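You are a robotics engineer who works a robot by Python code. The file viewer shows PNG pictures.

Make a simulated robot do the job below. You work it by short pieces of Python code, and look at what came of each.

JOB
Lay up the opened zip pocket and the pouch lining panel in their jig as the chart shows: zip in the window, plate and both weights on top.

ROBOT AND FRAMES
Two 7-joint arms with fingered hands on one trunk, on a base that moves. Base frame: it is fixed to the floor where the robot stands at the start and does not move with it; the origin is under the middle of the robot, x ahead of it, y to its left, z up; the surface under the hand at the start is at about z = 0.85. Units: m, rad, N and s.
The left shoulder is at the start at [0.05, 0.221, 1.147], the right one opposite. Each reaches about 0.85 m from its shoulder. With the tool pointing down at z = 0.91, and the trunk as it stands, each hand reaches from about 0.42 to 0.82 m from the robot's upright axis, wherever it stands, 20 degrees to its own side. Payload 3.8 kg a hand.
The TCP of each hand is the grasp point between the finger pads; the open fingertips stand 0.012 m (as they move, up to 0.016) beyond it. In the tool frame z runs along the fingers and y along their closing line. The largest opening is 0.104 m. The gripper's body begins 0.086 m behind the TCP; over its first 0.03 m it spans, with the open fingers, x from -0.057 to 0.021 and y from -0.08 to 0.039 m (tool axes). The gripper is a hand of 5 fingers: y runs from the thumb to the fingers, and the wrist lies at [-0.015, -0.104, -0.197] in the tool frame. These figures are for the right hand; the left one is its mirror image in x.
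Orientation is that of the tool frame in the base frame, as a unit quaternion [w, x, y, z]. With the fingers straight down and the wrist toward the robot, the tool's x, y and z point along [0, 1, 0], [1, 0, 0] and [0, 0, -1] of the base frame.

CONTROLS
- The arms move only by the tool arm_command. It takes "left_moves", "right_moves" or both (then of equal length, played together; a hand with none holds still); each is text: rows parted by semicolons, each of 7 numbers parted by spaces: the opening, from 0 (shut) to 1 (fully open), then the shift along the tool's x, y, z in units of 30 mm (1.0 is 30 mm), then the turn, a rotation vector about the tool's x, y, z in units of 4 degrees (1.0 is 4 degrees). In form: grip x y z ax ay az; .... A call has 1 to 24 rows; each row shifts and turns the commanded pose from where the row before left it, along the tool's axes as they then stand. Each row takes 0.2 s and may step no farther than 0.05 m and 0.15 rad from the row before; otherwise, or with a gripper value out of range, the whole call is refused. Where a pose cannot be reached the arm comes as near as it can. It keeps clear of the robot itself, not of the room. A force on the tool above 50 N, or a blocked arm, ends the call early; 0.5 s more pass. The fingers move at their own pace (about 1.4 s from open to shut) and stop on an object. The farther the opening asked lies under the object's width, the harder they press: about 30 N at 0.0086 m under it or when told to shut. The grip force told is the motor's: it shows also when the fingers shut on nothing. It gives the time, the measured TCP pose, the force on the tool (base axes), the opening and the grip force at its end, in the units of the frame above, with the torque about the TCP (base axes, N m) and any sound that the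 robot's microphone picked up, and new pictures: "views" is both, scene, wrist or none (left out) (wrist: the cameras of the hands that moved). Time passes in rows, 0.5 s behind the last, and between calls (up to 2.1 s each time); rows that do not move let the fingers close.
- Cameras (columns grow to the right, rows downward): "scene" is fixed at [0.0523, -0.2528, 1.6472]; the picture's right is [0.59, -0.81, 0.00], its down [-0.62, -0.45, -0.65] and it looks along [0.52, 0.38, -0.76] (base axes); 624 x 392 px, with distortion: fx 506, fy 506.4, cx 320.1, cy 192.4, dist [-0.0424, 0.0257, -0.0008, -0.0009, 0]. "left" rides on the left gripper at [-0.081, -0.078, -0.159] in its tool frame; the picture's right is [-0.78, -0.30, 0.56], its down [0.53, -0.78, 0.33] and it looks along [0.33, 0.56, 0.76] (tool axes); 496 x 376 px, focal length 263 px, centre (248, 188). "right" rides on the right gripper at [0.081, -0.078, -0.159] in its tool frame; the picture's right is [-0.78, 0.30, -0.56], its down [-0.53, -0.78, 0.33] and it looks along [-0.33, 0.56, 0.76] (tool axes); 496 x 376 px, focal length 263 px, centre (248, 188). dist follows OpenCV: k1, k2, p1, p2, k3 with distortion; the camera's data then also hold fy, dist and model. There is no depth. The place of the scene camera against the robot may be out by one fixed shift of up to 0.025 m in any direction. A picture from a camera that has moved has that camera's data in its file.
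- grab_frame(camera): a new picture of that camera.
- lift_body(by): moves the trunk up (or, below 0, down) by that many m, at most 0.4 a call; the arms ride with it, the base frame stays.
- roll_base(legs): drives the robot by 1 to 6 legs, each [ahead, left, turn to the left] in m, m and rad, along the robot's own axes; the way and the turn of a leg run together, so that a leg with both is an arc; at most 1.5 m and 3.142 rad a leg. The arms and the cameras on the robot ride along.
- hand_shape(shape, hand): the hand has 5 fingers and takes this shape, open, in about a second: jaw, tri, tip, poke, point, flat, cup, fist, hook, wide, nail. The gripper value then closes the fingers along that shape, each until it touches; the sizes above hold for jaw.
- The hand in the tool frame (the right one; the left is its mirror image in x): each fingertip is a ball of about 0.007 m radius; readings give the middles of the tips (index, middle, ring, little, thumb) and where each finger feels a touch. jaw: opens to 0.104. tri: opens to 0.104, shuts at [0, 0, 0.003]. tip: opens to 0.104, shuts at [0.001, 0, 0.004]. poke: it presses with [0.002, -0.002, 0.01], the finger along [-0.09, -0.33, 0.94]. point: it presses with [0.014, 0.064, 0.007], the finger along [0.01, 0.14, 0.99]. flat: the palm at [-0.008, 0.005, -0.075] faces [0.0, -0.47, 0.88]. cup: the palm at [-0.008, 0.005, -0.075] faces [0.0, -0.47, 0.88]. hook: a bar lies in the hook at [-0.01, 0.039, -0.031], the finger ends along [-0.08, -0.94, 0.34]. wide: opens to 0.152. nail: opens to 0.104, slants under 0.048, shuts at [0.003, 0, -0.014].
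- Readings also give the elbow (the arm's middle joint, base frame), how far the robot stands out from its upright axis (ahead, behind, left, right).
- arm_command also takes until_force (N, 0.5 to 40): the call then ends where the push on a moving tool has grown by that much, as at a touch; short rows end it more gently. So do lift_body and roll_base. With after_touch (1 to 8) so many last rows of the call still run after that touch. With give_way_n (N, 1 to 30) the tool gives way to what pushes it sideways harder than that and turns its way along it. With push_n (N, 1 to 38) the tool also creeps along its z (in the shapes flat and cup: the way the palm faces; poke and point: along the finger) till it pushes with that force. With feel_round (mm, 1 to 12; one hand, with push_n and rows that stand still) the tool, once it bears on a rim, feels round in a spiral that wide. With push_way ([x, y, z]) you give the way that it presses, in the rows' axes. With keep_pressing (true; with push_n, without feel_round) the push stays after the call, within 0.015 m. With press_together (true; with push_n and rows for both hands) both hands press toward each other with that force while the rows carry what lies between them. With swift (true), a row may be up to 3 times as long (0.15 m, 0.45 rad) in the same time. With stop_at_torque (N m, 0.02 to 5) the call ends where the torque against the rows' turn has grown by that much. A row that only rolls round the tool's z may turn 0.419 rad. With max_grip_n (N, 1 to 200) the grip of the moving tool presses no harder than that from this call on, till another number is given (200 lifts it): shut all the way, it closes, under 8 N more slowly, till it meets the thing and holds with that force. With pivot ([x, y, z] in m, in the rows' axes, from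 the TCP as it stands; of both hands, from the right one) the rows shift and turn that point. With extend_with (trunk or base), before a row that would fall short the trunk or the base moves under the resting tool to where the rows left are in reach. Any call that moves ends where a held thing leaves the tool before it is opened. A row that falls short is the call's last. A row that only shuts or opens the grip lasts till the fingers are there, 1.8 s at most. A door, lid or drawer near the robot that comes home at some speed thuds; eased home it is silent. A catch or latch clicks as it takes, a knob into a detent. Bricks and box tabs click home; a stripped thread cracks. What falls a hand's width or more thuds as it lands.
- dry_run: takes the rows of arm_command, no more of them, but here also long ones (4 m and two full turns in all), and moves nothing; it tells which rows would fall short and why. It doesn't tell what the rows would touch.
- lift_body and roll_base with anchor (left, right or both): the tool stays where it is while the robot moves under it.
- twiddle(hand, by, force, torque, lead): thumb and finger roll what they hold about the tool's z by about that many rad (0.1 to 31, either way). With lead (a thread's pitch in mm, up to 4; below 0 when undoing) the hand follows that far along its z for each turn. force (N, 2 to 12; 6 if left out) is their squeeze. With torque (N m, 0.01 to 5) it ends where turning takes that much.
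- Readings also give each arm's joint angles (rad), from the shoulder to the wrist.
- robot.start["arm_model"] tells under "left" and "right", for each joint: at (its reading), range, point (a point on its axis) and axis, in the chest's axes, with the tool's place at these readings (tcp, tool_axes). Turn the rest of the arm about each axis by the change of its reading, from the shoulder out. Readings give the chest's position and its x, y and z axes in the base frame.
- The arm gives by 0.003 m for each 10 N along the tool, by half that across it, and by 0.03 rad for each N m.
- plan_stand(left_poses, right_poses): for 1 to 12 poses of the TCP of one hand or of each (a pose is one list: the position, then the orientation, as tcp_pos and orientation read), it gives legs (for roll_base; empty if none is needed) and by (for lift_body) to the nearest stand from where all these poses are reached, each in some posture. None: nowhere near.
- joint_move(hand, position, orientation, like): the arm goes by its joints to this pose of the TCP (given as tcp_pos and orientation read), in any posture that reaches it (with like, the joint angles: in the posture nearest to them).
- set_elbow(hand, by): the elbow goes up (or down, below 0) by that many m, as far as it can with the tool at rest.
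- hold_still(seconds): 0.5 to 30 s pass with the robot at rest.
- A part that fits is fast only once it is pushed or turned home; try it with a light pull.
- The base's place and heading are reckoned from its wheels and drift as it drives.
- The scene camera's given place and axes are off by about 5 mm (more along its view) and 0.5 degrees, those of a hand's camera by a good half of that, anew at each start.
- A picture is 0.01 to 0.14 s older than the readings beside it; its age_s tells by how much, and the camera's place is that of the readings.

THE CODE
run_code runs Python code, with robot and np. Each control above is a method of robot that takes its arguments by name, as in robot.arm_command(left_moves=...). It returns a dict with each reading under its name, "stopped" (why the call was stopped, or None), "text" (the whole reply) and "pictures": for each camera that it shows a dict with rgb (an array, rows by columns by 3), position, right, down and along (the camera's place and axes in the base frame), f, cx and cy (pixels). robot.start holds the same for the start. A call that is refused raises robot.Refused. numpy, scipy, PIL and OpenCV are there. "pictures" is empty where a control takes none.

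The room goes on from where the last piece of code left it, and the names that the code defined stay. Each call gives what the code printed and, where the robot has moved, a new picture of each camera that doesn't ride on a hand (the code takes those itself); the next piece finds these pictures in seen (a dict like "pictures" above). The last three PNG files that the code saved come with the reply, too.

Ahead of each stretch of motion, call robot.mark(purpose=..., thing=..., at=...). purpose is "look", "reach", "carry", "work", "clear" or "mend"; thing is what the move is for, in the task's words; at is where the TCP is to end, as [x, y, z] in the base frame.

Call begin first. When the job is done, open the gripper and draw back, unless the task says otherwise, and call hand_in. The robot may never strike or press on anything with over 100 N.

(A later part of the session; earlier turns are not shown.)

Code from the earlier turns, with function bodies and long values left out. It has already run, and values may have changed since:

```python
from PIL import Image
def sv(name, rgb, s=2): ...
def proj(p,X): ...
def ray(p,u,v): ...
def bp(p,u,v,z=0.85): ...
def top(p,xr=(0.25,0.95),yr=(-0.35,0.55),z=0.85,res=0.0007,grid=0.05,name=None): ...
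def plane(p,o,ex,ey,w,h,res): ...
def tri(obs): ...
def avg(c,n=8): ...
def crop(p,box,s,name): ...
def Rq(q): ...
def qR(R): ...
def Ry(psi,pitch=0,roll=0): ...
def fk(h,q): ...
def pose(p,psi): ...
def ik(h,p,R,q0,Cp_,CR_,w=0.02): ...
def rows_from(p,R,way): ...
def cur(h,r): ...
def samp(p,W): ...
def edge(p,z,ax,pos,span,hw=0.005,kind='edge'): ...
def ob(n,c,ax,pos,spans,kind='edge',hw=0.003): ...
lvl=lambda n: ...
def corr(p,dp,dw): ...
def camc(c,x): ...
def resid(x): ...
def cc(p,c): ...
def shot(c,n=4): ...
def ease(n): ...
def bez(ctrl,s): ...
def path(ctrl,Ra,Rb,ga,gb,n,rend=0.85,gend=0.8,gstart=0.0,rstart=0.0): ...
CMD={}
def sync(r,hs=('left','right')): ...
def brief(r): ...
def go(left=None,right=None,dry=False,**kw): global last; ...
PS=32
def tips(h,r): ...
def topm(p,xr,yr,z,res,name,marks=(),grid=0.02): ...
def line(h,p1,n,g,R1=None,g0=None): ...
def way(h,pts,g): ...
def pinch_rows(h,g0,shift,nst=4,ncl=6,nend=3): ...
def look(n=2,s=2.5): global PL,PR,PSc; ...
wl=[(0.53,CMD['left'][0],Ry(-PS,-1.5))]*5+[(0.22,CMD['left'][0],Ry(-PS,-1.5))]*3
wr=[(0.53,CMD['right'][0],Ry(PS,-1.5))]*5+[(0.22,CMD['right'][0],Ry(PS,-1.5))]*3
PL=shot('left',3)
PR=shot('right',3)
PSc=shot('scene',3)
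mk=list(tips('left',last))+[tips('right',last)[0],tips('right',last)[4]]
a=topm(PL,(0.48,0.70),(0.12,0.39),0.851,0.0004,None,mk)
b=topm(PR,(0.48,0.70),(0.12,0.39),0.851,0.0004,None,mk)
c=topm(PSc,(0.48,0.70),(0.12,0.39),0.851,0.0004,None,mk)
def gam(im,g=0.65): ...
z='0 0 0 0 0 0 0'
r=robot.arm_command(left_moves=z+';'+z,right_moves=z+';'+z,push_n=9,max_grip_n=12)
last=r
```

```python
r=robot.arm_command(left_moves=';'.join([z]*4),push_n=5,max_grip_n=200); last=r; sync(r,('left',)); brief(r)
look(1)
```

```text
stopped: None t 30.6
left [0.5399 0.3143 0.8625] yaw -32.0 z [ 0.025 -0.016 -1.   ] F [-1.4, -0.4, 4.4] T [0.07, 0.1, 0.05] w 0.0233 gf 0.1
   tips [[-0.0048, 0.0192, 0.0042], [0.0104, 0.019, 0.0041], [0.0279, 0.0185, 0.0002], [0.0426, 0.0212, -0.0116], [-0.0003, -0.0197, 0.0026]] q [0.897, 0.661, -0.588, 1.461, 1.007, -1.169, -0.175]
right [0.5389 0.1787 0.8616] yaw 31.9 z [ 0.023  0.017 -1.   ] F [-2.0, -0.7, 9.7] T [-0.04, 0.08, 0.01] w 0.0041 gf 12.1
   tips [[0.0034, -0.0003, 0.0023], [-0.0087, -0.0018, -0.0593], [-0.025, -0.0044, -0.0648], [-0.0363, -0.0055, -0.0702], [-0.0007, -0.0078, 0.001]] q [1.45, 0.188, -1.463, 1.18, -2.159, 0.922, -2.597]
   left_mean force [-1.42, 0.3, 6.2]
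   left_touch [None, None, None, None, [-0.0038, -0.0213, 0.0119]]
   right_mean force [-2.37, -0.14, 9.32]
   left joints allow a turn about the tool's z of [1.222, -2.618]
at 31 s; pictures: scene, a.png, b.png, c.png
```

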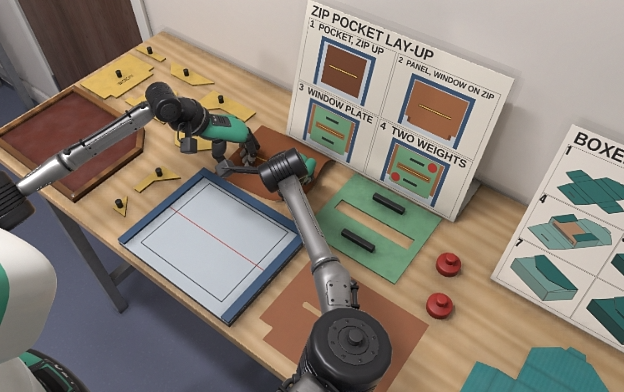

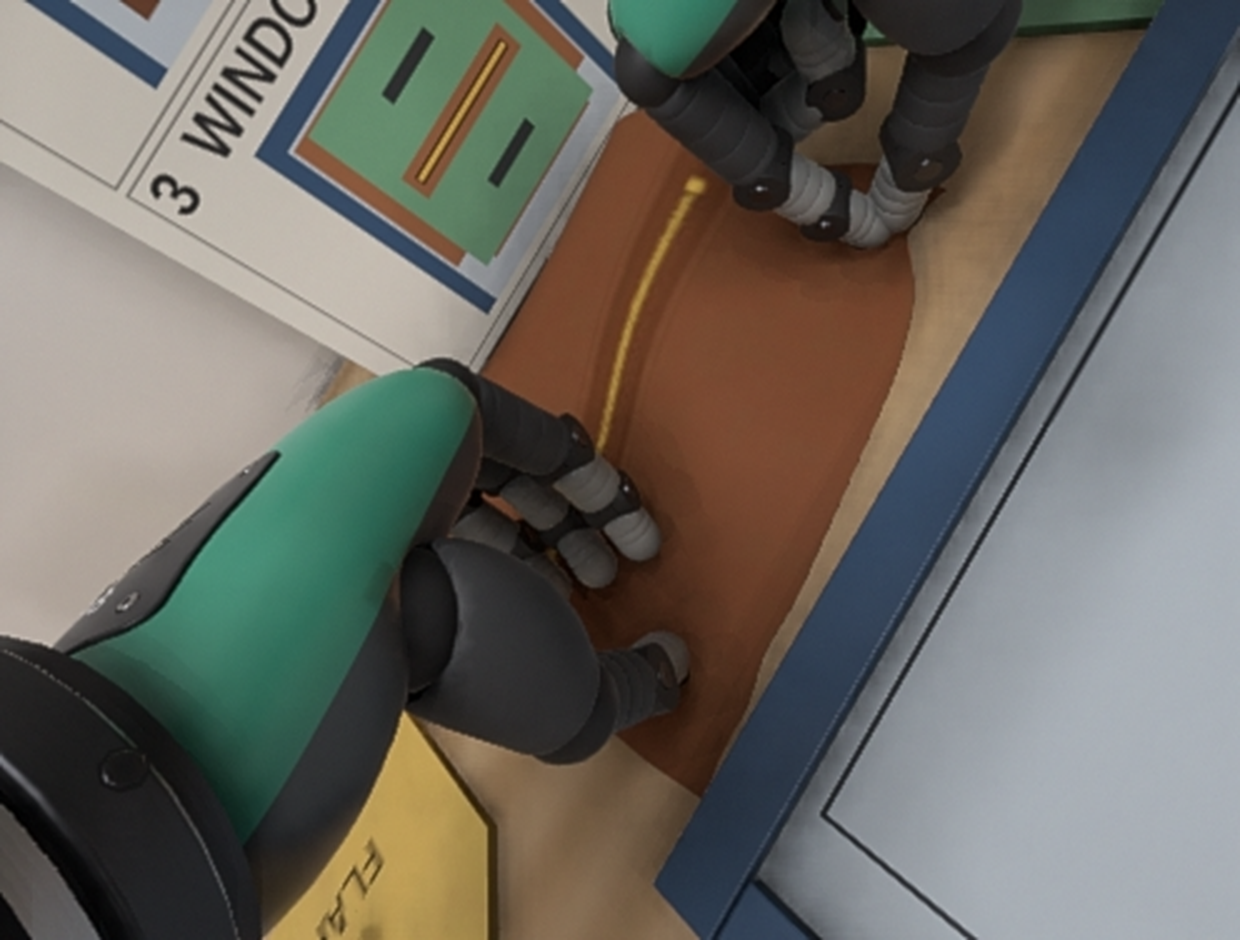

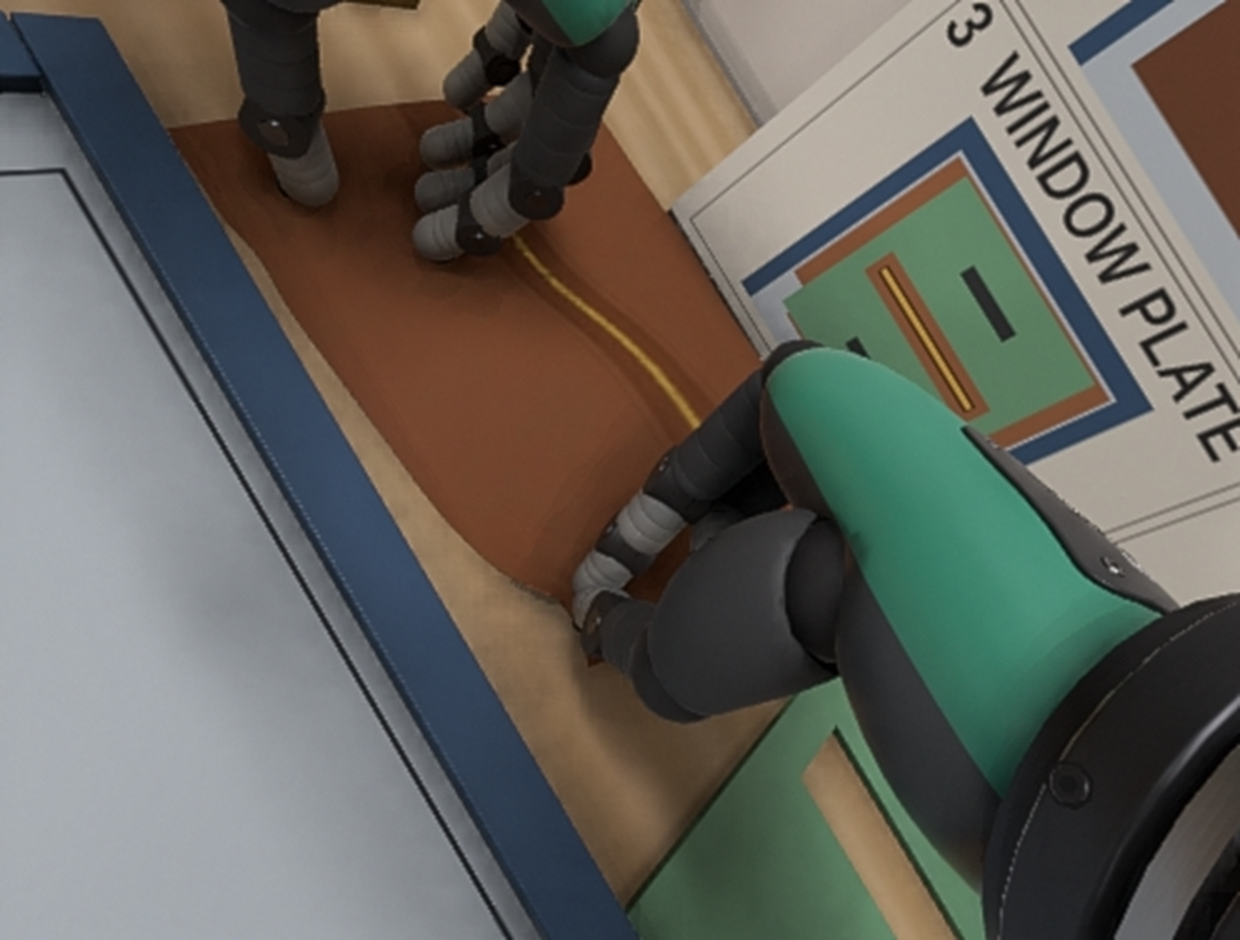

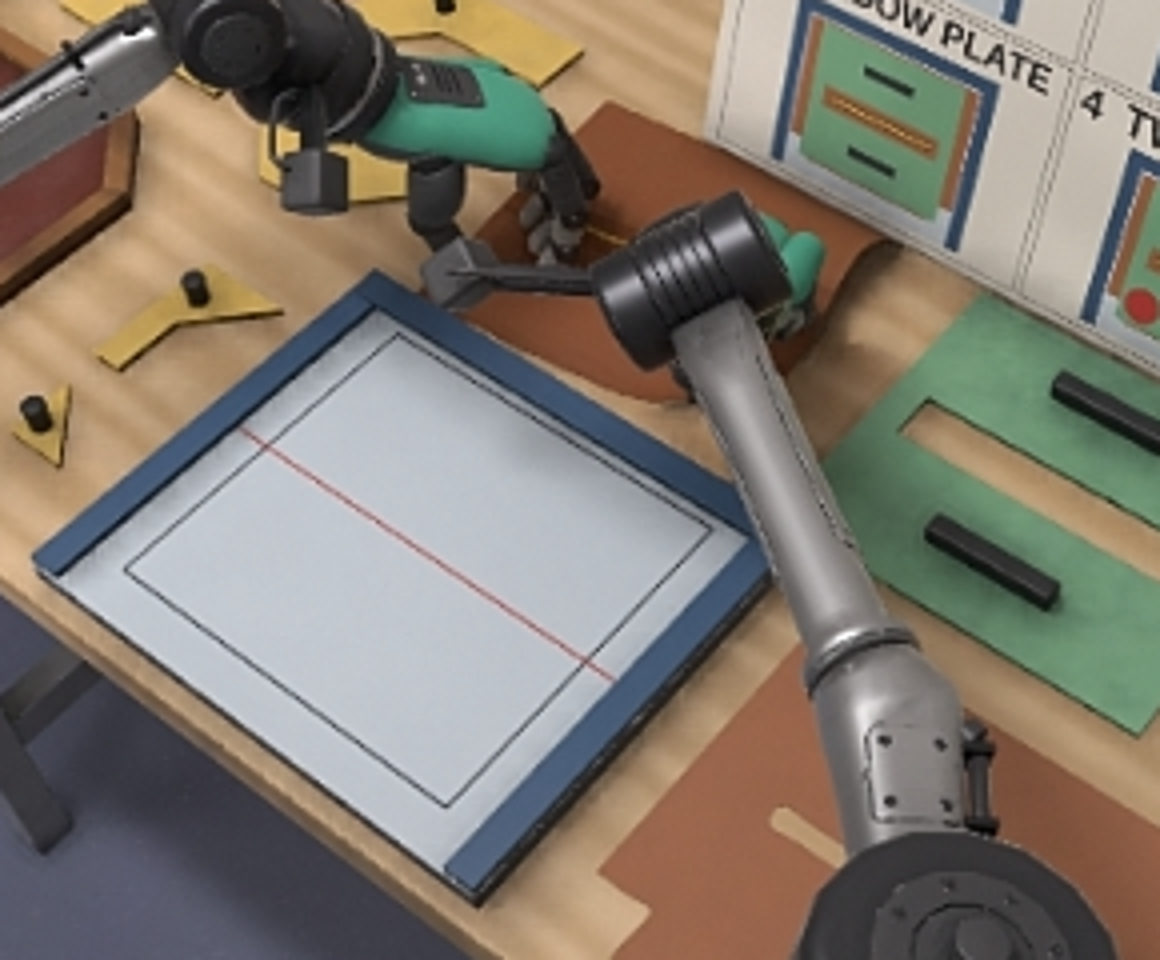

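```python
pL=CMD['left'][0]; pR=CMD['right'][0]
tL=pL+[0,0,0.022]; tR=pR+[0,0,0.024]
robot.mark(purpose='carry',thing='zip pocket',at=list(tR))
r=go(line('left',tL,4,0),line('right',tR,4,0))
look(1)
```

```text
stopped: stopped in row 4 (right hand): the held thing left the tool; the commanded pose is now the measured one t 31.7
left [0.5426 0.3151 0.871 ] yaw -32.0 z [ 0.023 -0.017 -1.   ] F [0.2, 0.0, -0.5] T [0.02, 0.01, 0.01] w 0.0236 gf 0.1
   tips [[-0.0048, 0.0192, 0.0042], [0.0104, 0.019, 0.0041], [0.0279, 0.0185, 0.0002], [0.0426, 0.0212, -0.0116], [-0.0003, -0.0196, 0.0034]] q [0.909, 0.663, -0.583, 1.471, 1.009, -1.189, -0.168]
right [0.5416 0.1798 0.8675] yaw 31.8 z [ 0.025  0.016 -1.   ] F [-0.2, 0.5, -0.5] T [0.0, -0.04, 0.03] w 0.0 gf 2.8
   tips [[0.0027, 0.0035, 0.0043], [-0.0081, -0.0043, -0.0474], [-0.0248, -0.0082, -0.0552], [-0.0364, -0.0081, -0.0622], [-0.0004, -0.0079, 0.0023]] q [1.464, 0.195, -1.457, 1.194, -2.149, 0.939, -2.595]
   left joints allow a turn about the tool's z of [1.222, -2.618]
   right joints allow a turn about the tool's z of [1.396, -0.175]
   stopped in row 4 (right hand) the held thing left the tool; the commanded pose is now the measured one
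at 32 s; pictures: scene, a.png, b.png, c.png
```

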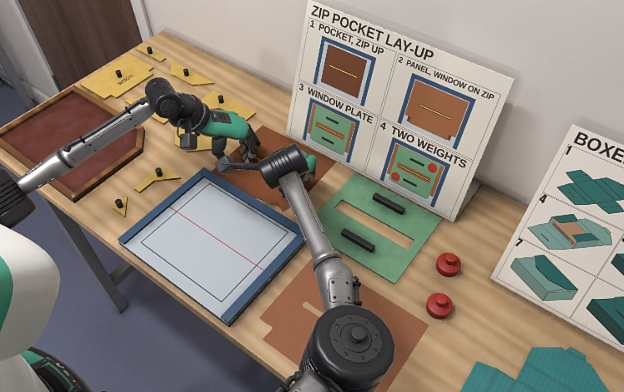

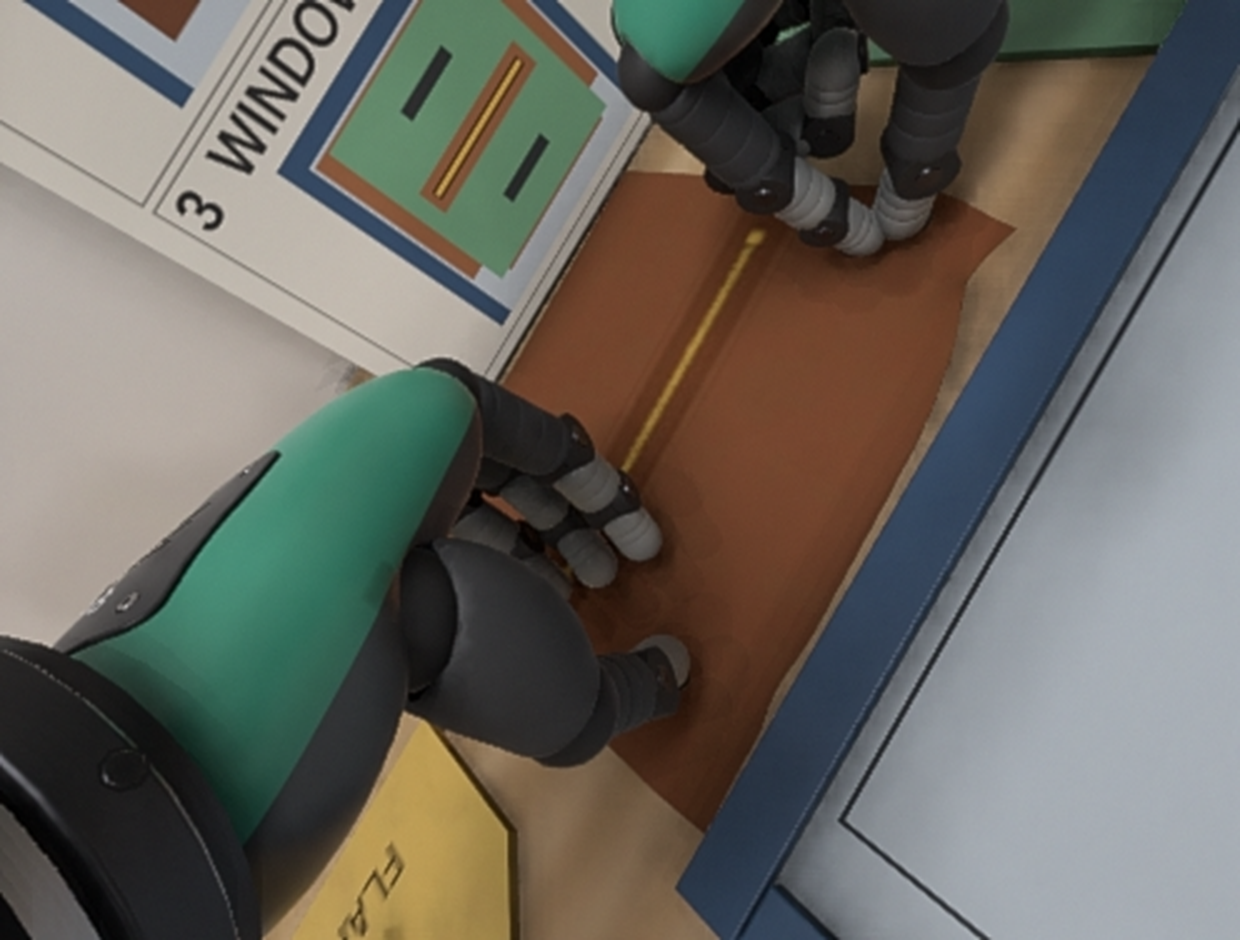

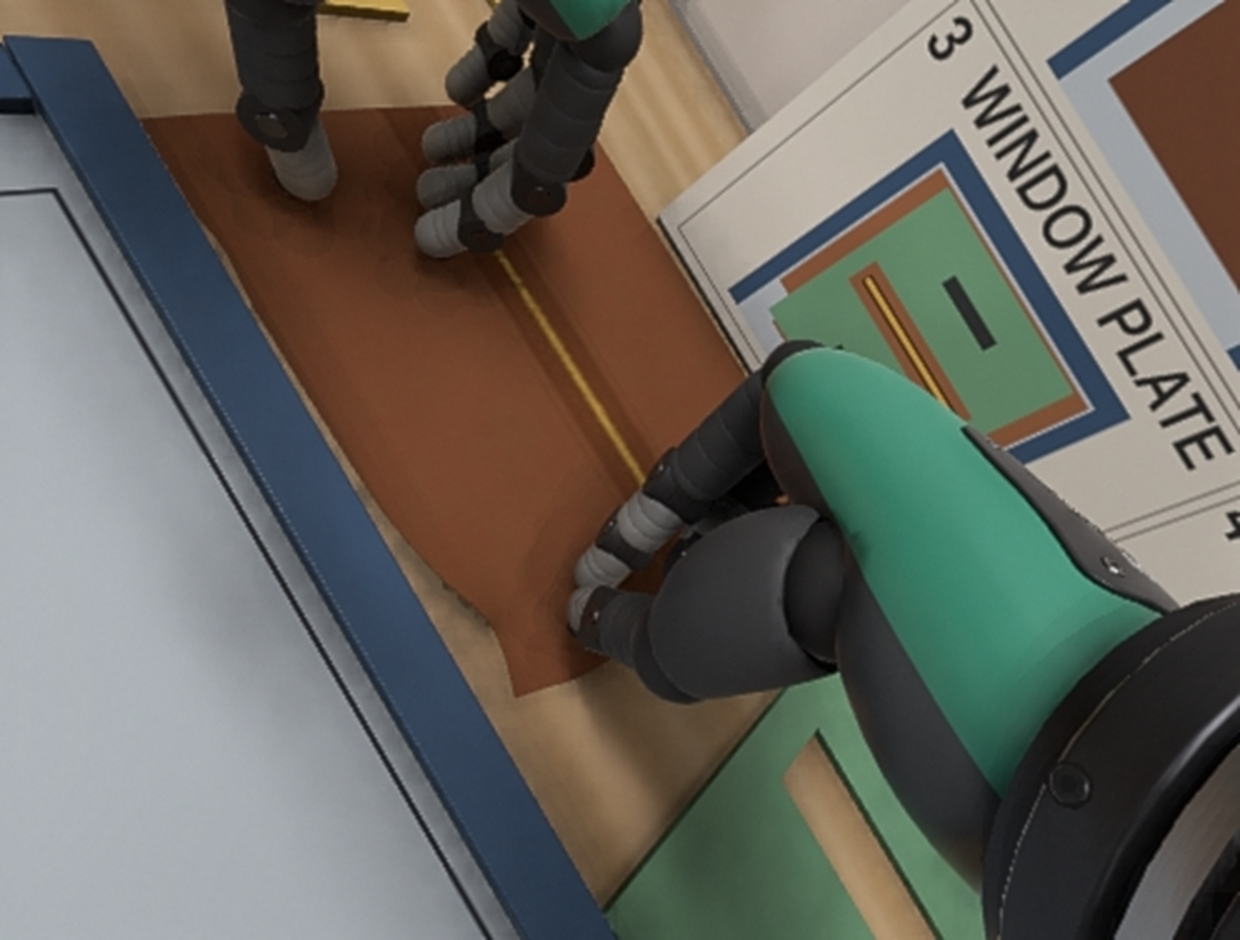

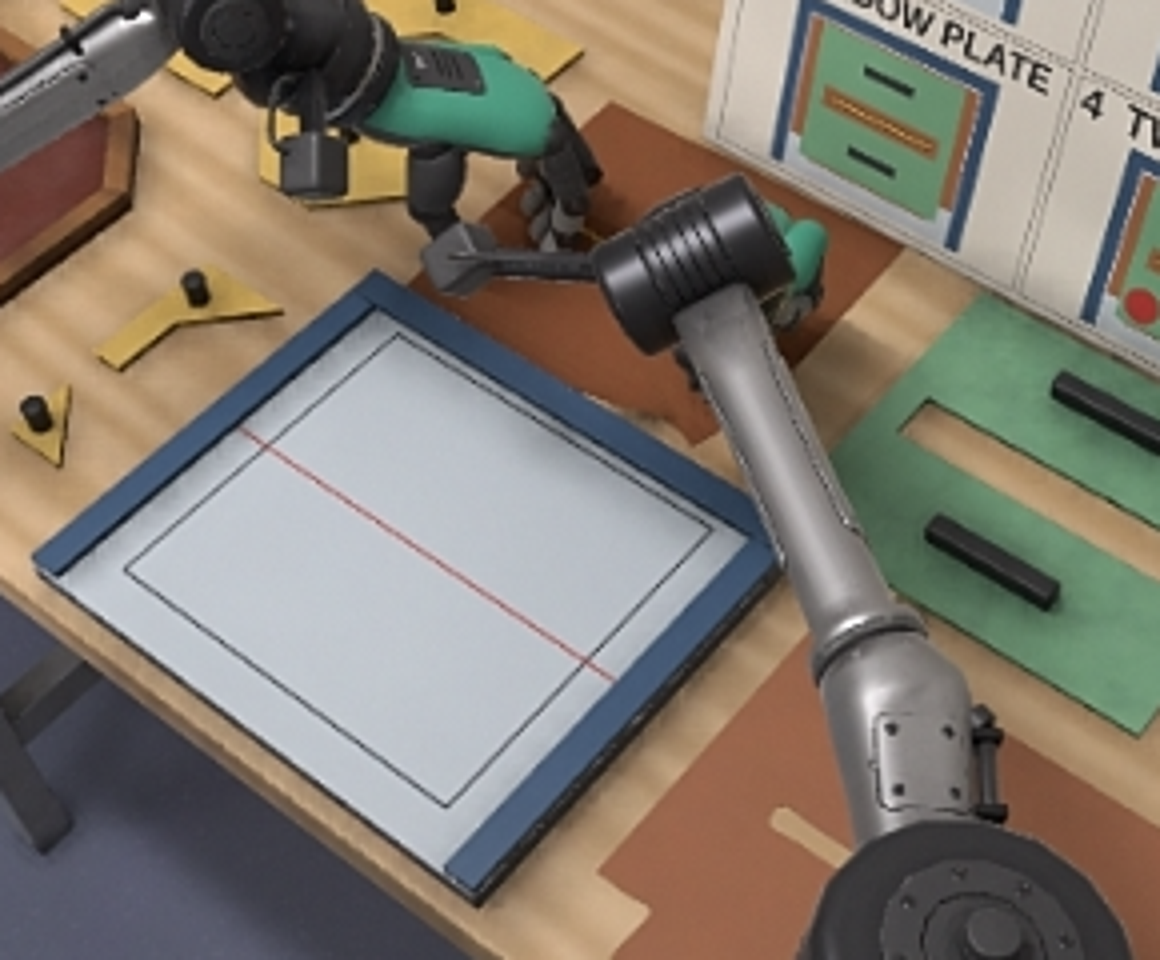

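```python
PL=shot('left',3); PR=shot('right',3); PSc=shot('scene',3)
a=topm(PL,(0.48,0.70),(0.12,0.39),0.851,0.0004,None); b=topm(PR,(0.48,0.70),(0.12,0.39),0.851,0.0004,None); c=topm(PSc,(0.48,0.70),(0.12,0.39),0.851,0.0004,None)
Image.fromarray(np.vstack([np.hstack([a,b]),np.hstack([c,c*0])])).save('a.png')
```

```text
at 34 s; pictures: a.png
```

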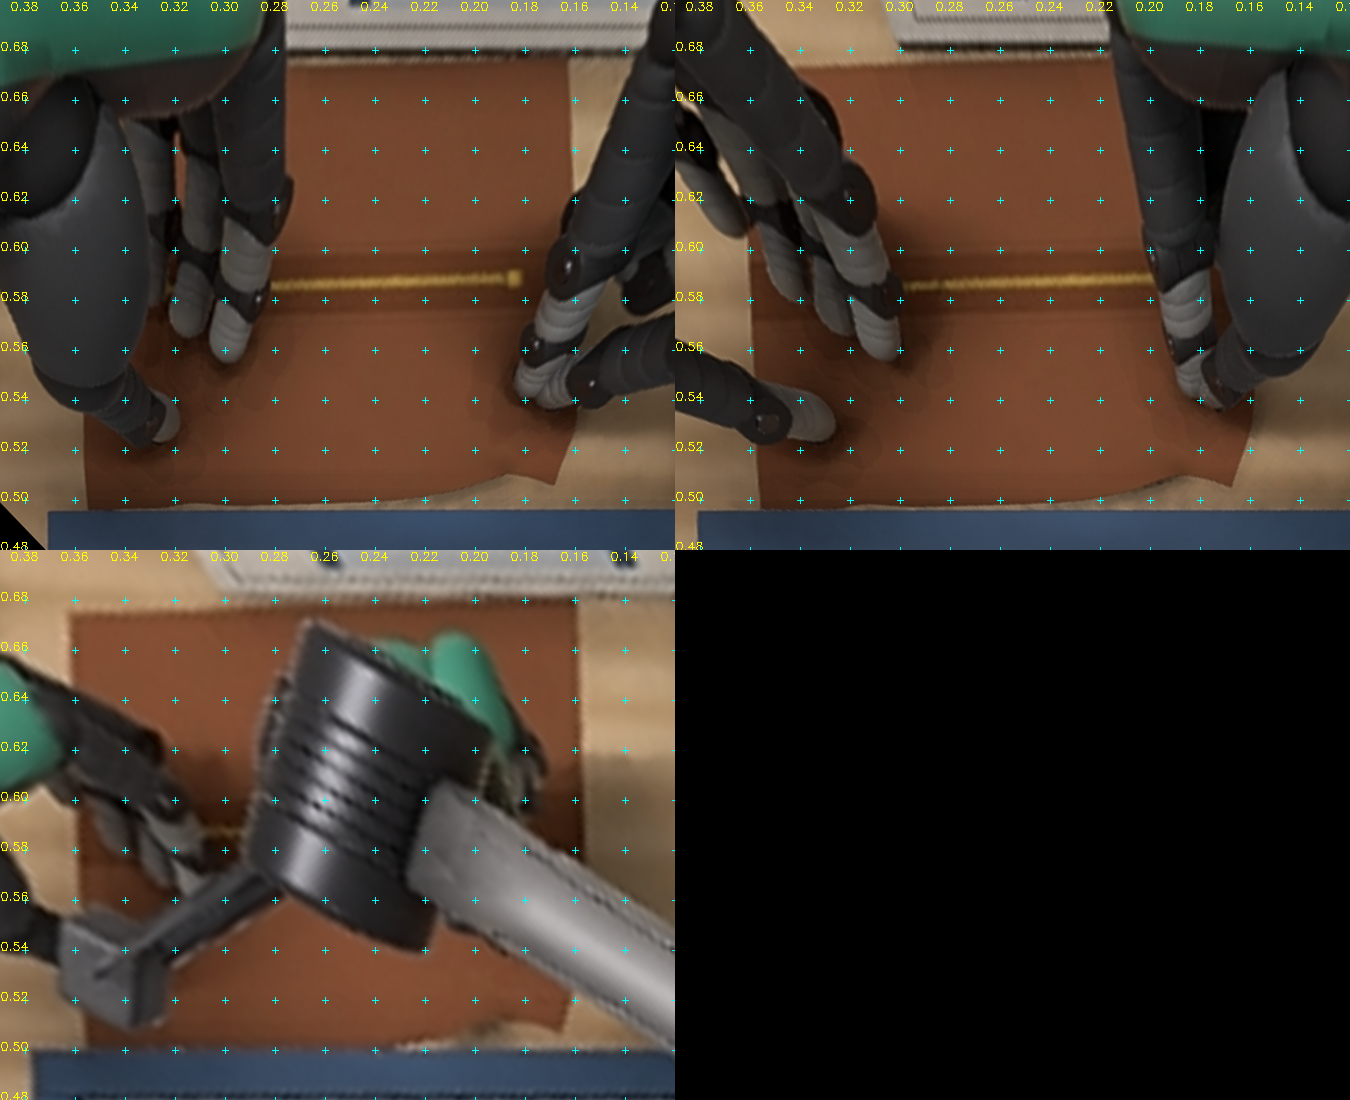

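```python
pl,Rl=CMD['left']; pr,Rr=CMD['right']
gL=np.array([0.5865,0.257,0.874]); gR=np.array([0.3725,-0.062,0.96])
n=11
wr=path([pr,pr+[0,-0.01,0.09],gR+[0.05,0.05,0.0],gR],Rr,Ry(0),0.0,0.9,n,gstart=0.2)
wl0=path([pl,pl+[0.01,0,0.04],gL+[0,0.01,0.04],gL],Rl,Ry(1.4,-0.3),0.25,1.0,n-2,gstart=0.2,rstart=0.15)
wl=[(0.25,pl+[0,0,0.001],Rl),(0.25,pl+[0,0,0.002],Rl)]+wl0
if go(wl,wr,dry=True):
    robot.mark(purpose='mend',thing='zip pocket',at=list(gL))
    r=go(wl,wr,max_grip_n=200)
    if not r['stopped']:
        zs=[0.868,0.865,0.862,0.859,0.856]
        r=go(way('left',[[gL[0],gL[1],z_] for z_ in zs],1.0),until_force=2.5)
    look(1)
```

```text
every row is in reach
stopped: None t 38.9
left [0.5844 0.2561 0.8731] yaw 1.3 z [ 0.001 -0.001 -1.   ] F [-0.1, 0.6, -0.3] T [0.01, 0.06, -0.01] w 0.0959 gf 0.0
   tips [[-0.0064, 0.0582, 0.0033], [0.0112, 0.059, 0.0035], [0.0281, 0.0594, 0.0], [0.0434, 0.0554, -0.0181], [-0.0002, -0.0592, 0.0019]] q [1.038, 0.407, -0.716, 1.356, 0.475, -1.321, 0.567]
right [ 0.3696 -0.0621  0.9611] yaw 0.0 z [ 0.001 -0.001 -1.   ] F [0.9, -0.1, -0.3] T [-0.02, -0.01, 0.04] w 0.0955 gf 0.0
   tips [[0.0001, 0.0536, 0.0041], [-0.0081, -0.0043, -0.0474], [-0.0246, -0.0071, -0.0562], [-0.0375, -0.0082, -0.0624], [0.0003, -0.0544, 0.0032]] q [1.531, 1.114, -1.349, 2.328, -2.192, 1.433, -1.923]
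   left joints allow a turn about the tool's z of [1.396, -1.396]
   right joints allow a turn about the tool's z of [5.236, -0.698]
stopped: stopped in row 5 (left hand): the force on the tool changed by as much as was asked; the commanded pose now lies on the row's line, as far along as the tool got t 40.6
left [0.5845 0.2569 0.861 ] yaw 1.2 z [ 0.006  0.    -1.   ] F [-0.6, 1.1, 0.9] T [-0.01, -0.08, -0.02] w 0.0978 gf 0.0
   tips [[-0.0064, 0.0582, 0.0033], [0.0112, 0.059, 0.0035], [0.0281, 0.0594, 0.0], [0.0427, 0.0577, -0.0192], [0.0007, -0.0591, 0.0012]] q [1.019, 0.407, -0.719, 1.347, 0.463, -1.293, 0.569]
right [ 0.3697 -0.0619  0.9611] yaw 0.0 z [ 0.  0. -1.] F [0.5, -0.5, 0.8] T [0.0, 0.0, -0.01] w 0.0955 gf 0.1
   tips [[0.0001, 0.0536, 0.0041], [-0.0081, -0.0043, -0.0474], [-0.0246, -0.0071, -0.0562], [-0.0375, -0.0082, -0.0624], [0.0003, -0.0544, 0.0032]] q [1.531, 1.112, -1.349, 2.327, -2.19, 1.435, -1.925]
   left joints allow a turn about the tool's z of [1.396, -1.396]
   stopped in row 5 (left hand) the force on the tool changed by as much as was asked; the commanded pose now lies on the row's line, as far along as the tool got
at 41 s; pictures: scene, a.png, b.png, c.png
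```

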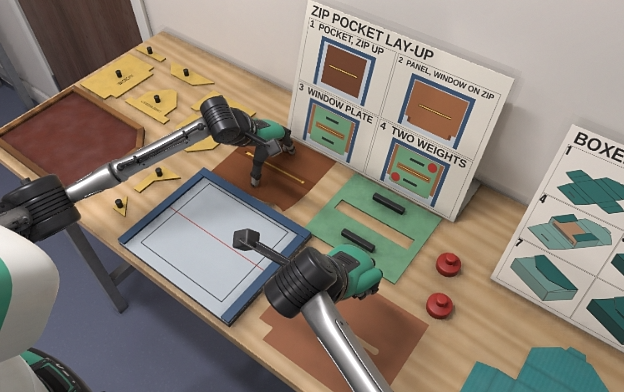

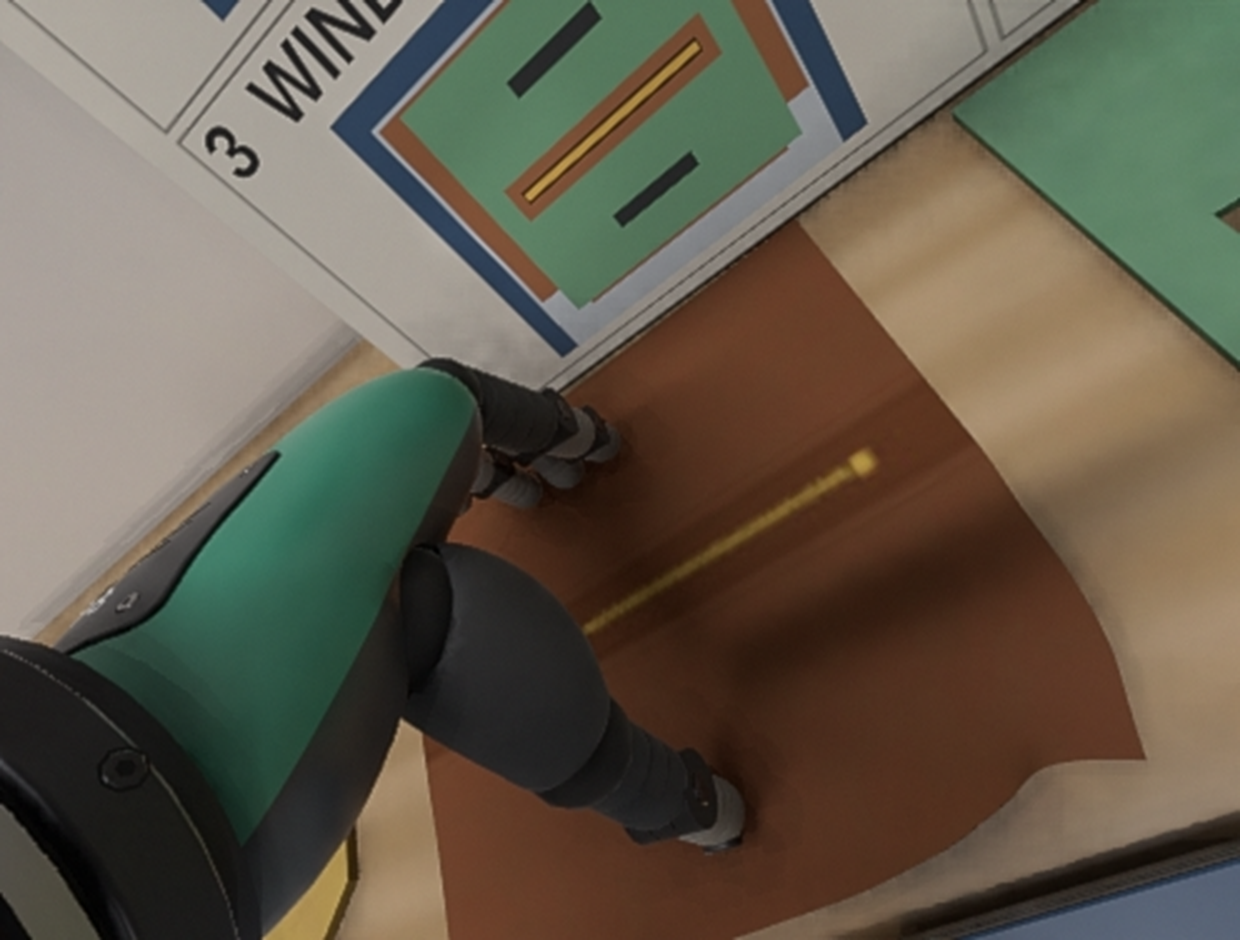

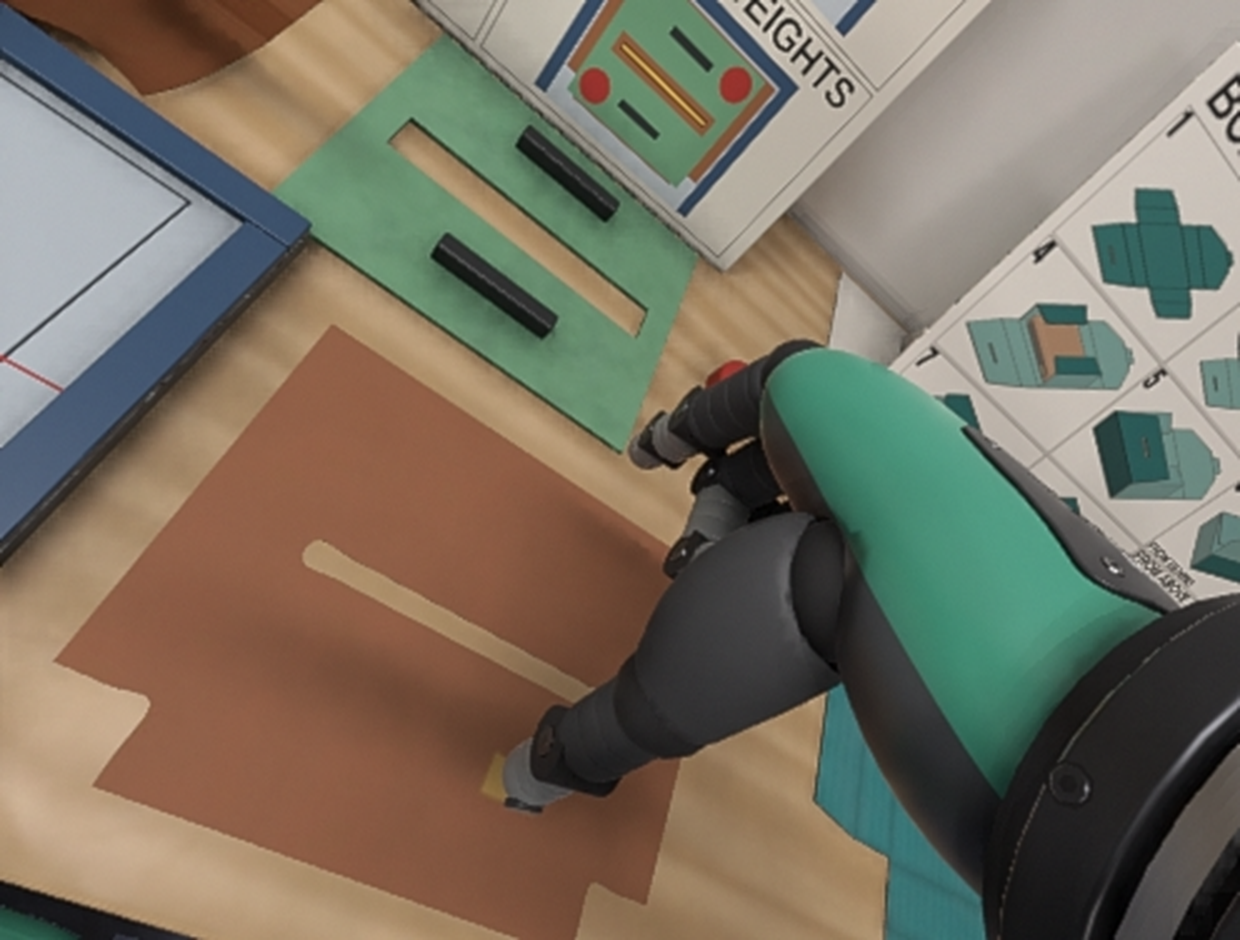

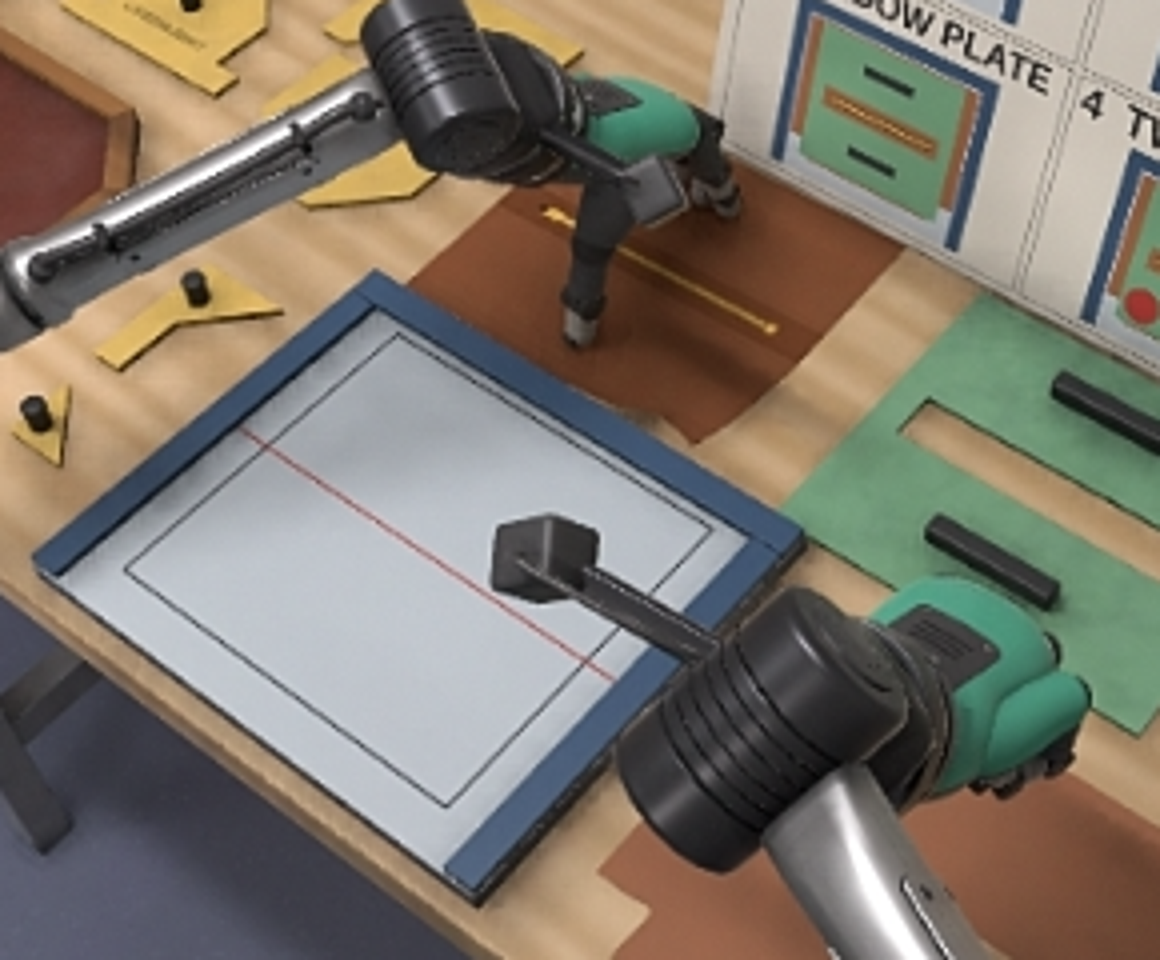

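```python
robot.mark(purpose='work',thing='zip pocket',at=[0.5845,0.257,0.861])
p,R=CMD['left']
w=[(1.0,p,R)]*4+[(1-k/9,p,R) for k in range(1,10)]+[(0,p,R)]*2
r=go(w,push_n=4,max_grip_n=15)
look(1)
```

```text
stopped: None t 45.4
left [0.5847 0.2554 0.8624] yaw 1.1 z [ 0.009 -0.003 -1.   ] F [0.1, -0.5, 4.8] T [-0.02, -0.03, -0.03] w 0.0079 gf 15.0
   tips [[-0.0053, 0.0089, 0.0024], [0.0113, 0.0079, 0.002], [0.0276, 0.006, 0.0009], [0.0436, 0.0075, -0.0111], [-0.0012, -0.0051, 0.0006]] q [1.018, 0.405, -0.717, 1.346, 0.463, -1.29, 0.569]
right [ 0.3693 -0.0621  0.9614] yaw 0.0 z [ 0.001 -0.001 -1.   ] F [1.0, -0.2, 0.6] T [-0.01, 0.0, -0.03] w 0.0955 gf 0.1
   tips [[0.0001, 0.0536, 0.0041], [-0.0081, -0.0043, -0.0474], [-0.0246, -0.0071, -0.0562], [-0.0375, -0.0082, -0.0624], [0.0003, -0.0544, 0.0032]] q [1.532, 1.112, -1.349, 2.327, -2.192, 1.435, -1.925]
   left_mean force [0.15, 0.21, 3.78]
   right_mean force [0.06, 0.08, 0.05]
   left joints allow a turn about the tool's z of [1.396, -1.396]
at 46 s; pictures: scene, a.png, b.png, c.png
```

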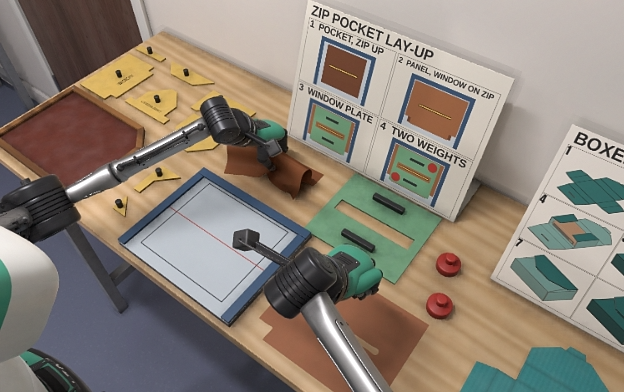

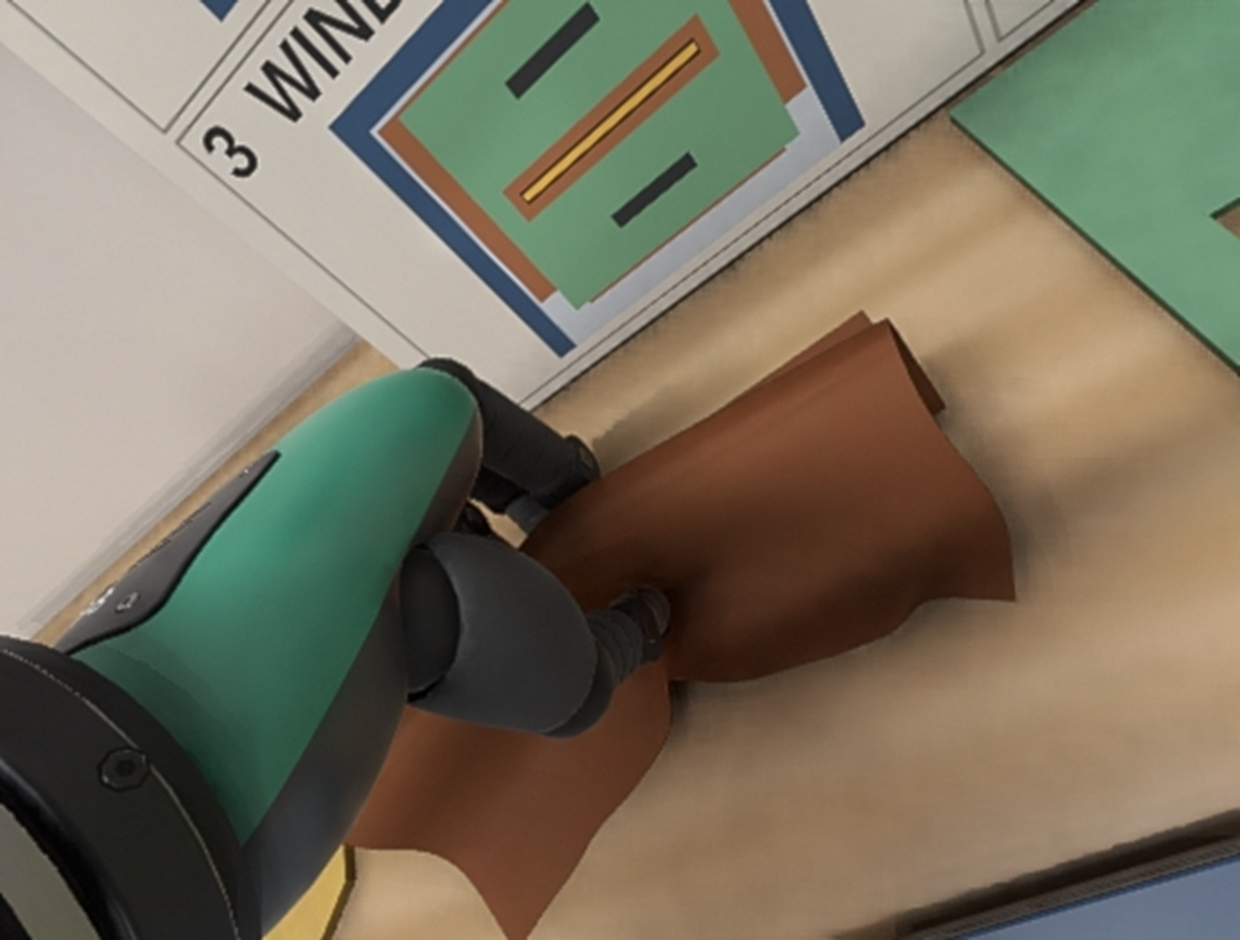

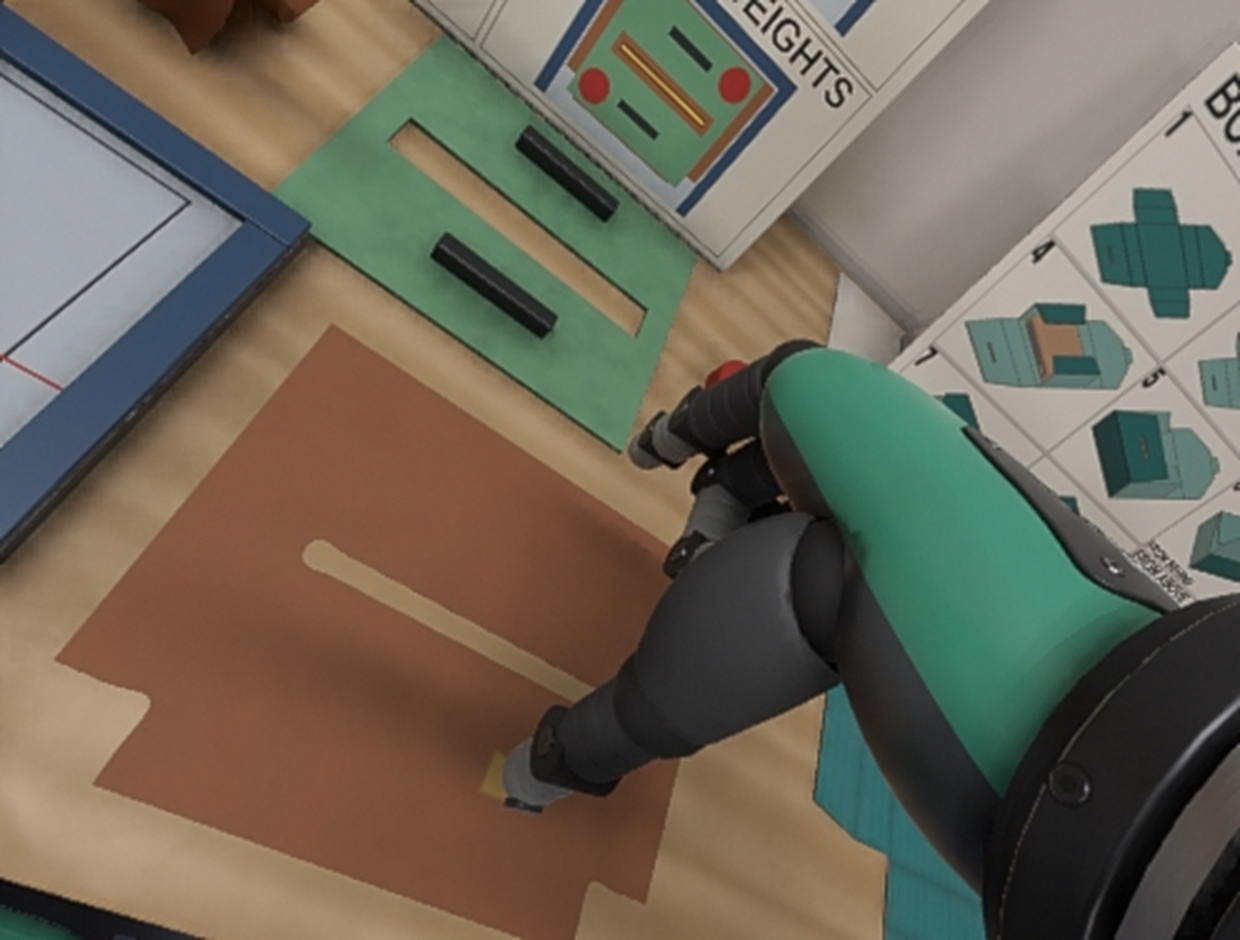

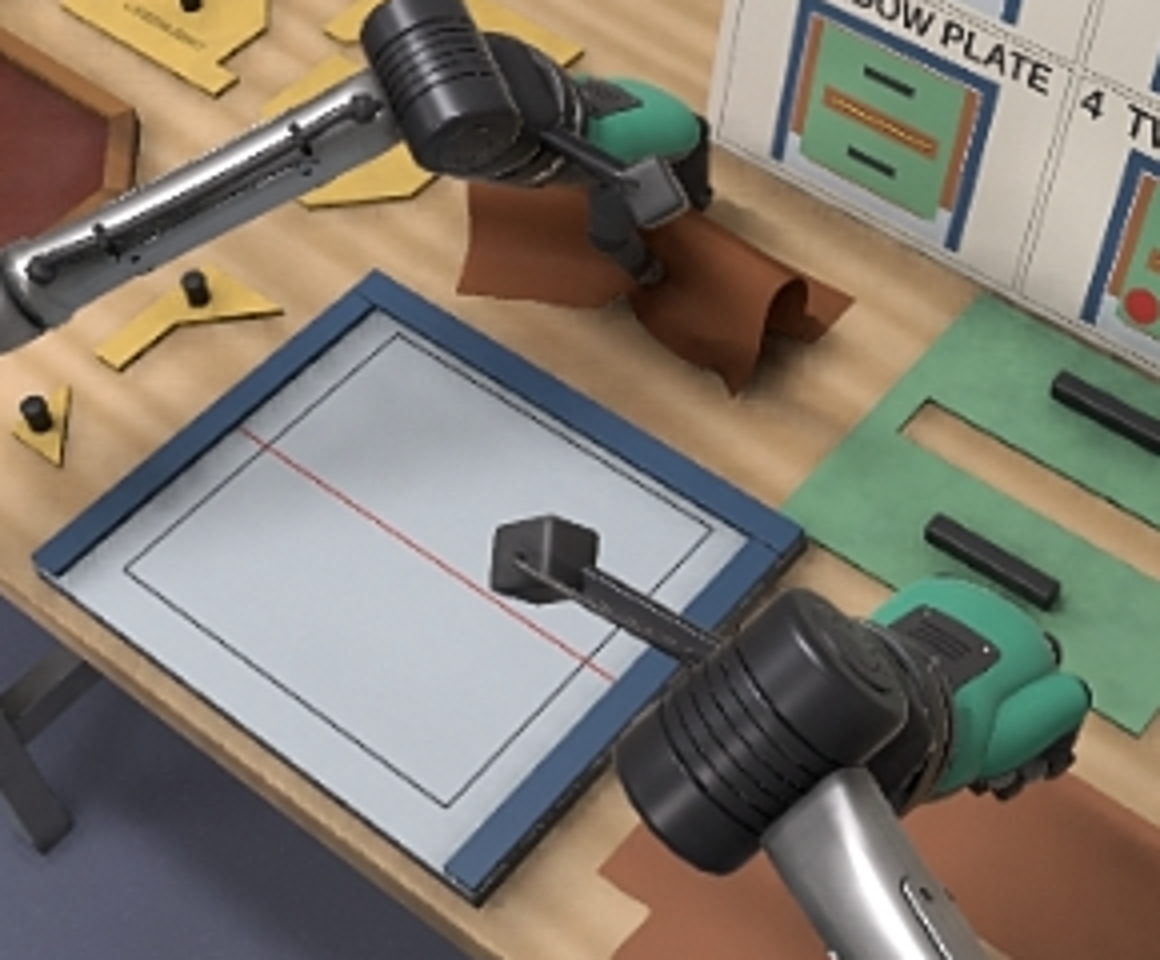

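```python
p,R=CMD['left']
tg=np.array([0.3754,0.222,0.925])
robot.mark(purpose='carry',thing='zip pocket',at=[0.3754,0.222,0.874])
w=path([p,p+[0,0,0.085],p+[-0.03,0,0.10],tg+[0.03,0,0.03],tg],R,Ry(-0.2,-0.3),0,0,14,rstart=0.2)
if go(w,dry=True):
    r=go(w); look(1)
```

```text
every row is in reach
stopped: None t 49.0
left [0.3745 0.2233 0.9221] yaw 0.2 z [-0.     0.003 -1.   ] F [-0.1, 0.8, 0.4] T [-0.01, -0.01, 0.03] w 0.0 gf 15.0
   tips [[-0.0051, 0.0091, 0.0037], [0.0116, 0.0048, 0.0031], [0.0279, 0.0014, 0.0009], [0.0413, 0.0033, -0.0121], [-0.0004, -0.0054, 0.0023]] q [0.735, 0.649, -0.66, 2.272, 0.468, -1.775, 0.895]
right [ 0.3699 -0.0619  0.9612] yaw 0.0 z [ 0.  0. -1.] F [-0.4, 0.5, 0.2] T [-0.02, 0.02, 0.01] w 0.0955 gf 0.0
   tips [[0.0001, 0.0536, 0.0041], [-0.0081, -0.0043, -0.0474], [-0.0246, -0.0071, -0.0562], [-0.0375, -0.0082, -0.0624], [0.0003, -0.0544, 0.0032]] q [1.532, 1.112, -1.347, 2.327, -2.19, 1.435, -1.925]
   left joints allow a turn about the tool's z of [4.014, -0.349]
at 49 s; pictures: scene, a.png, b.png, c.png
```

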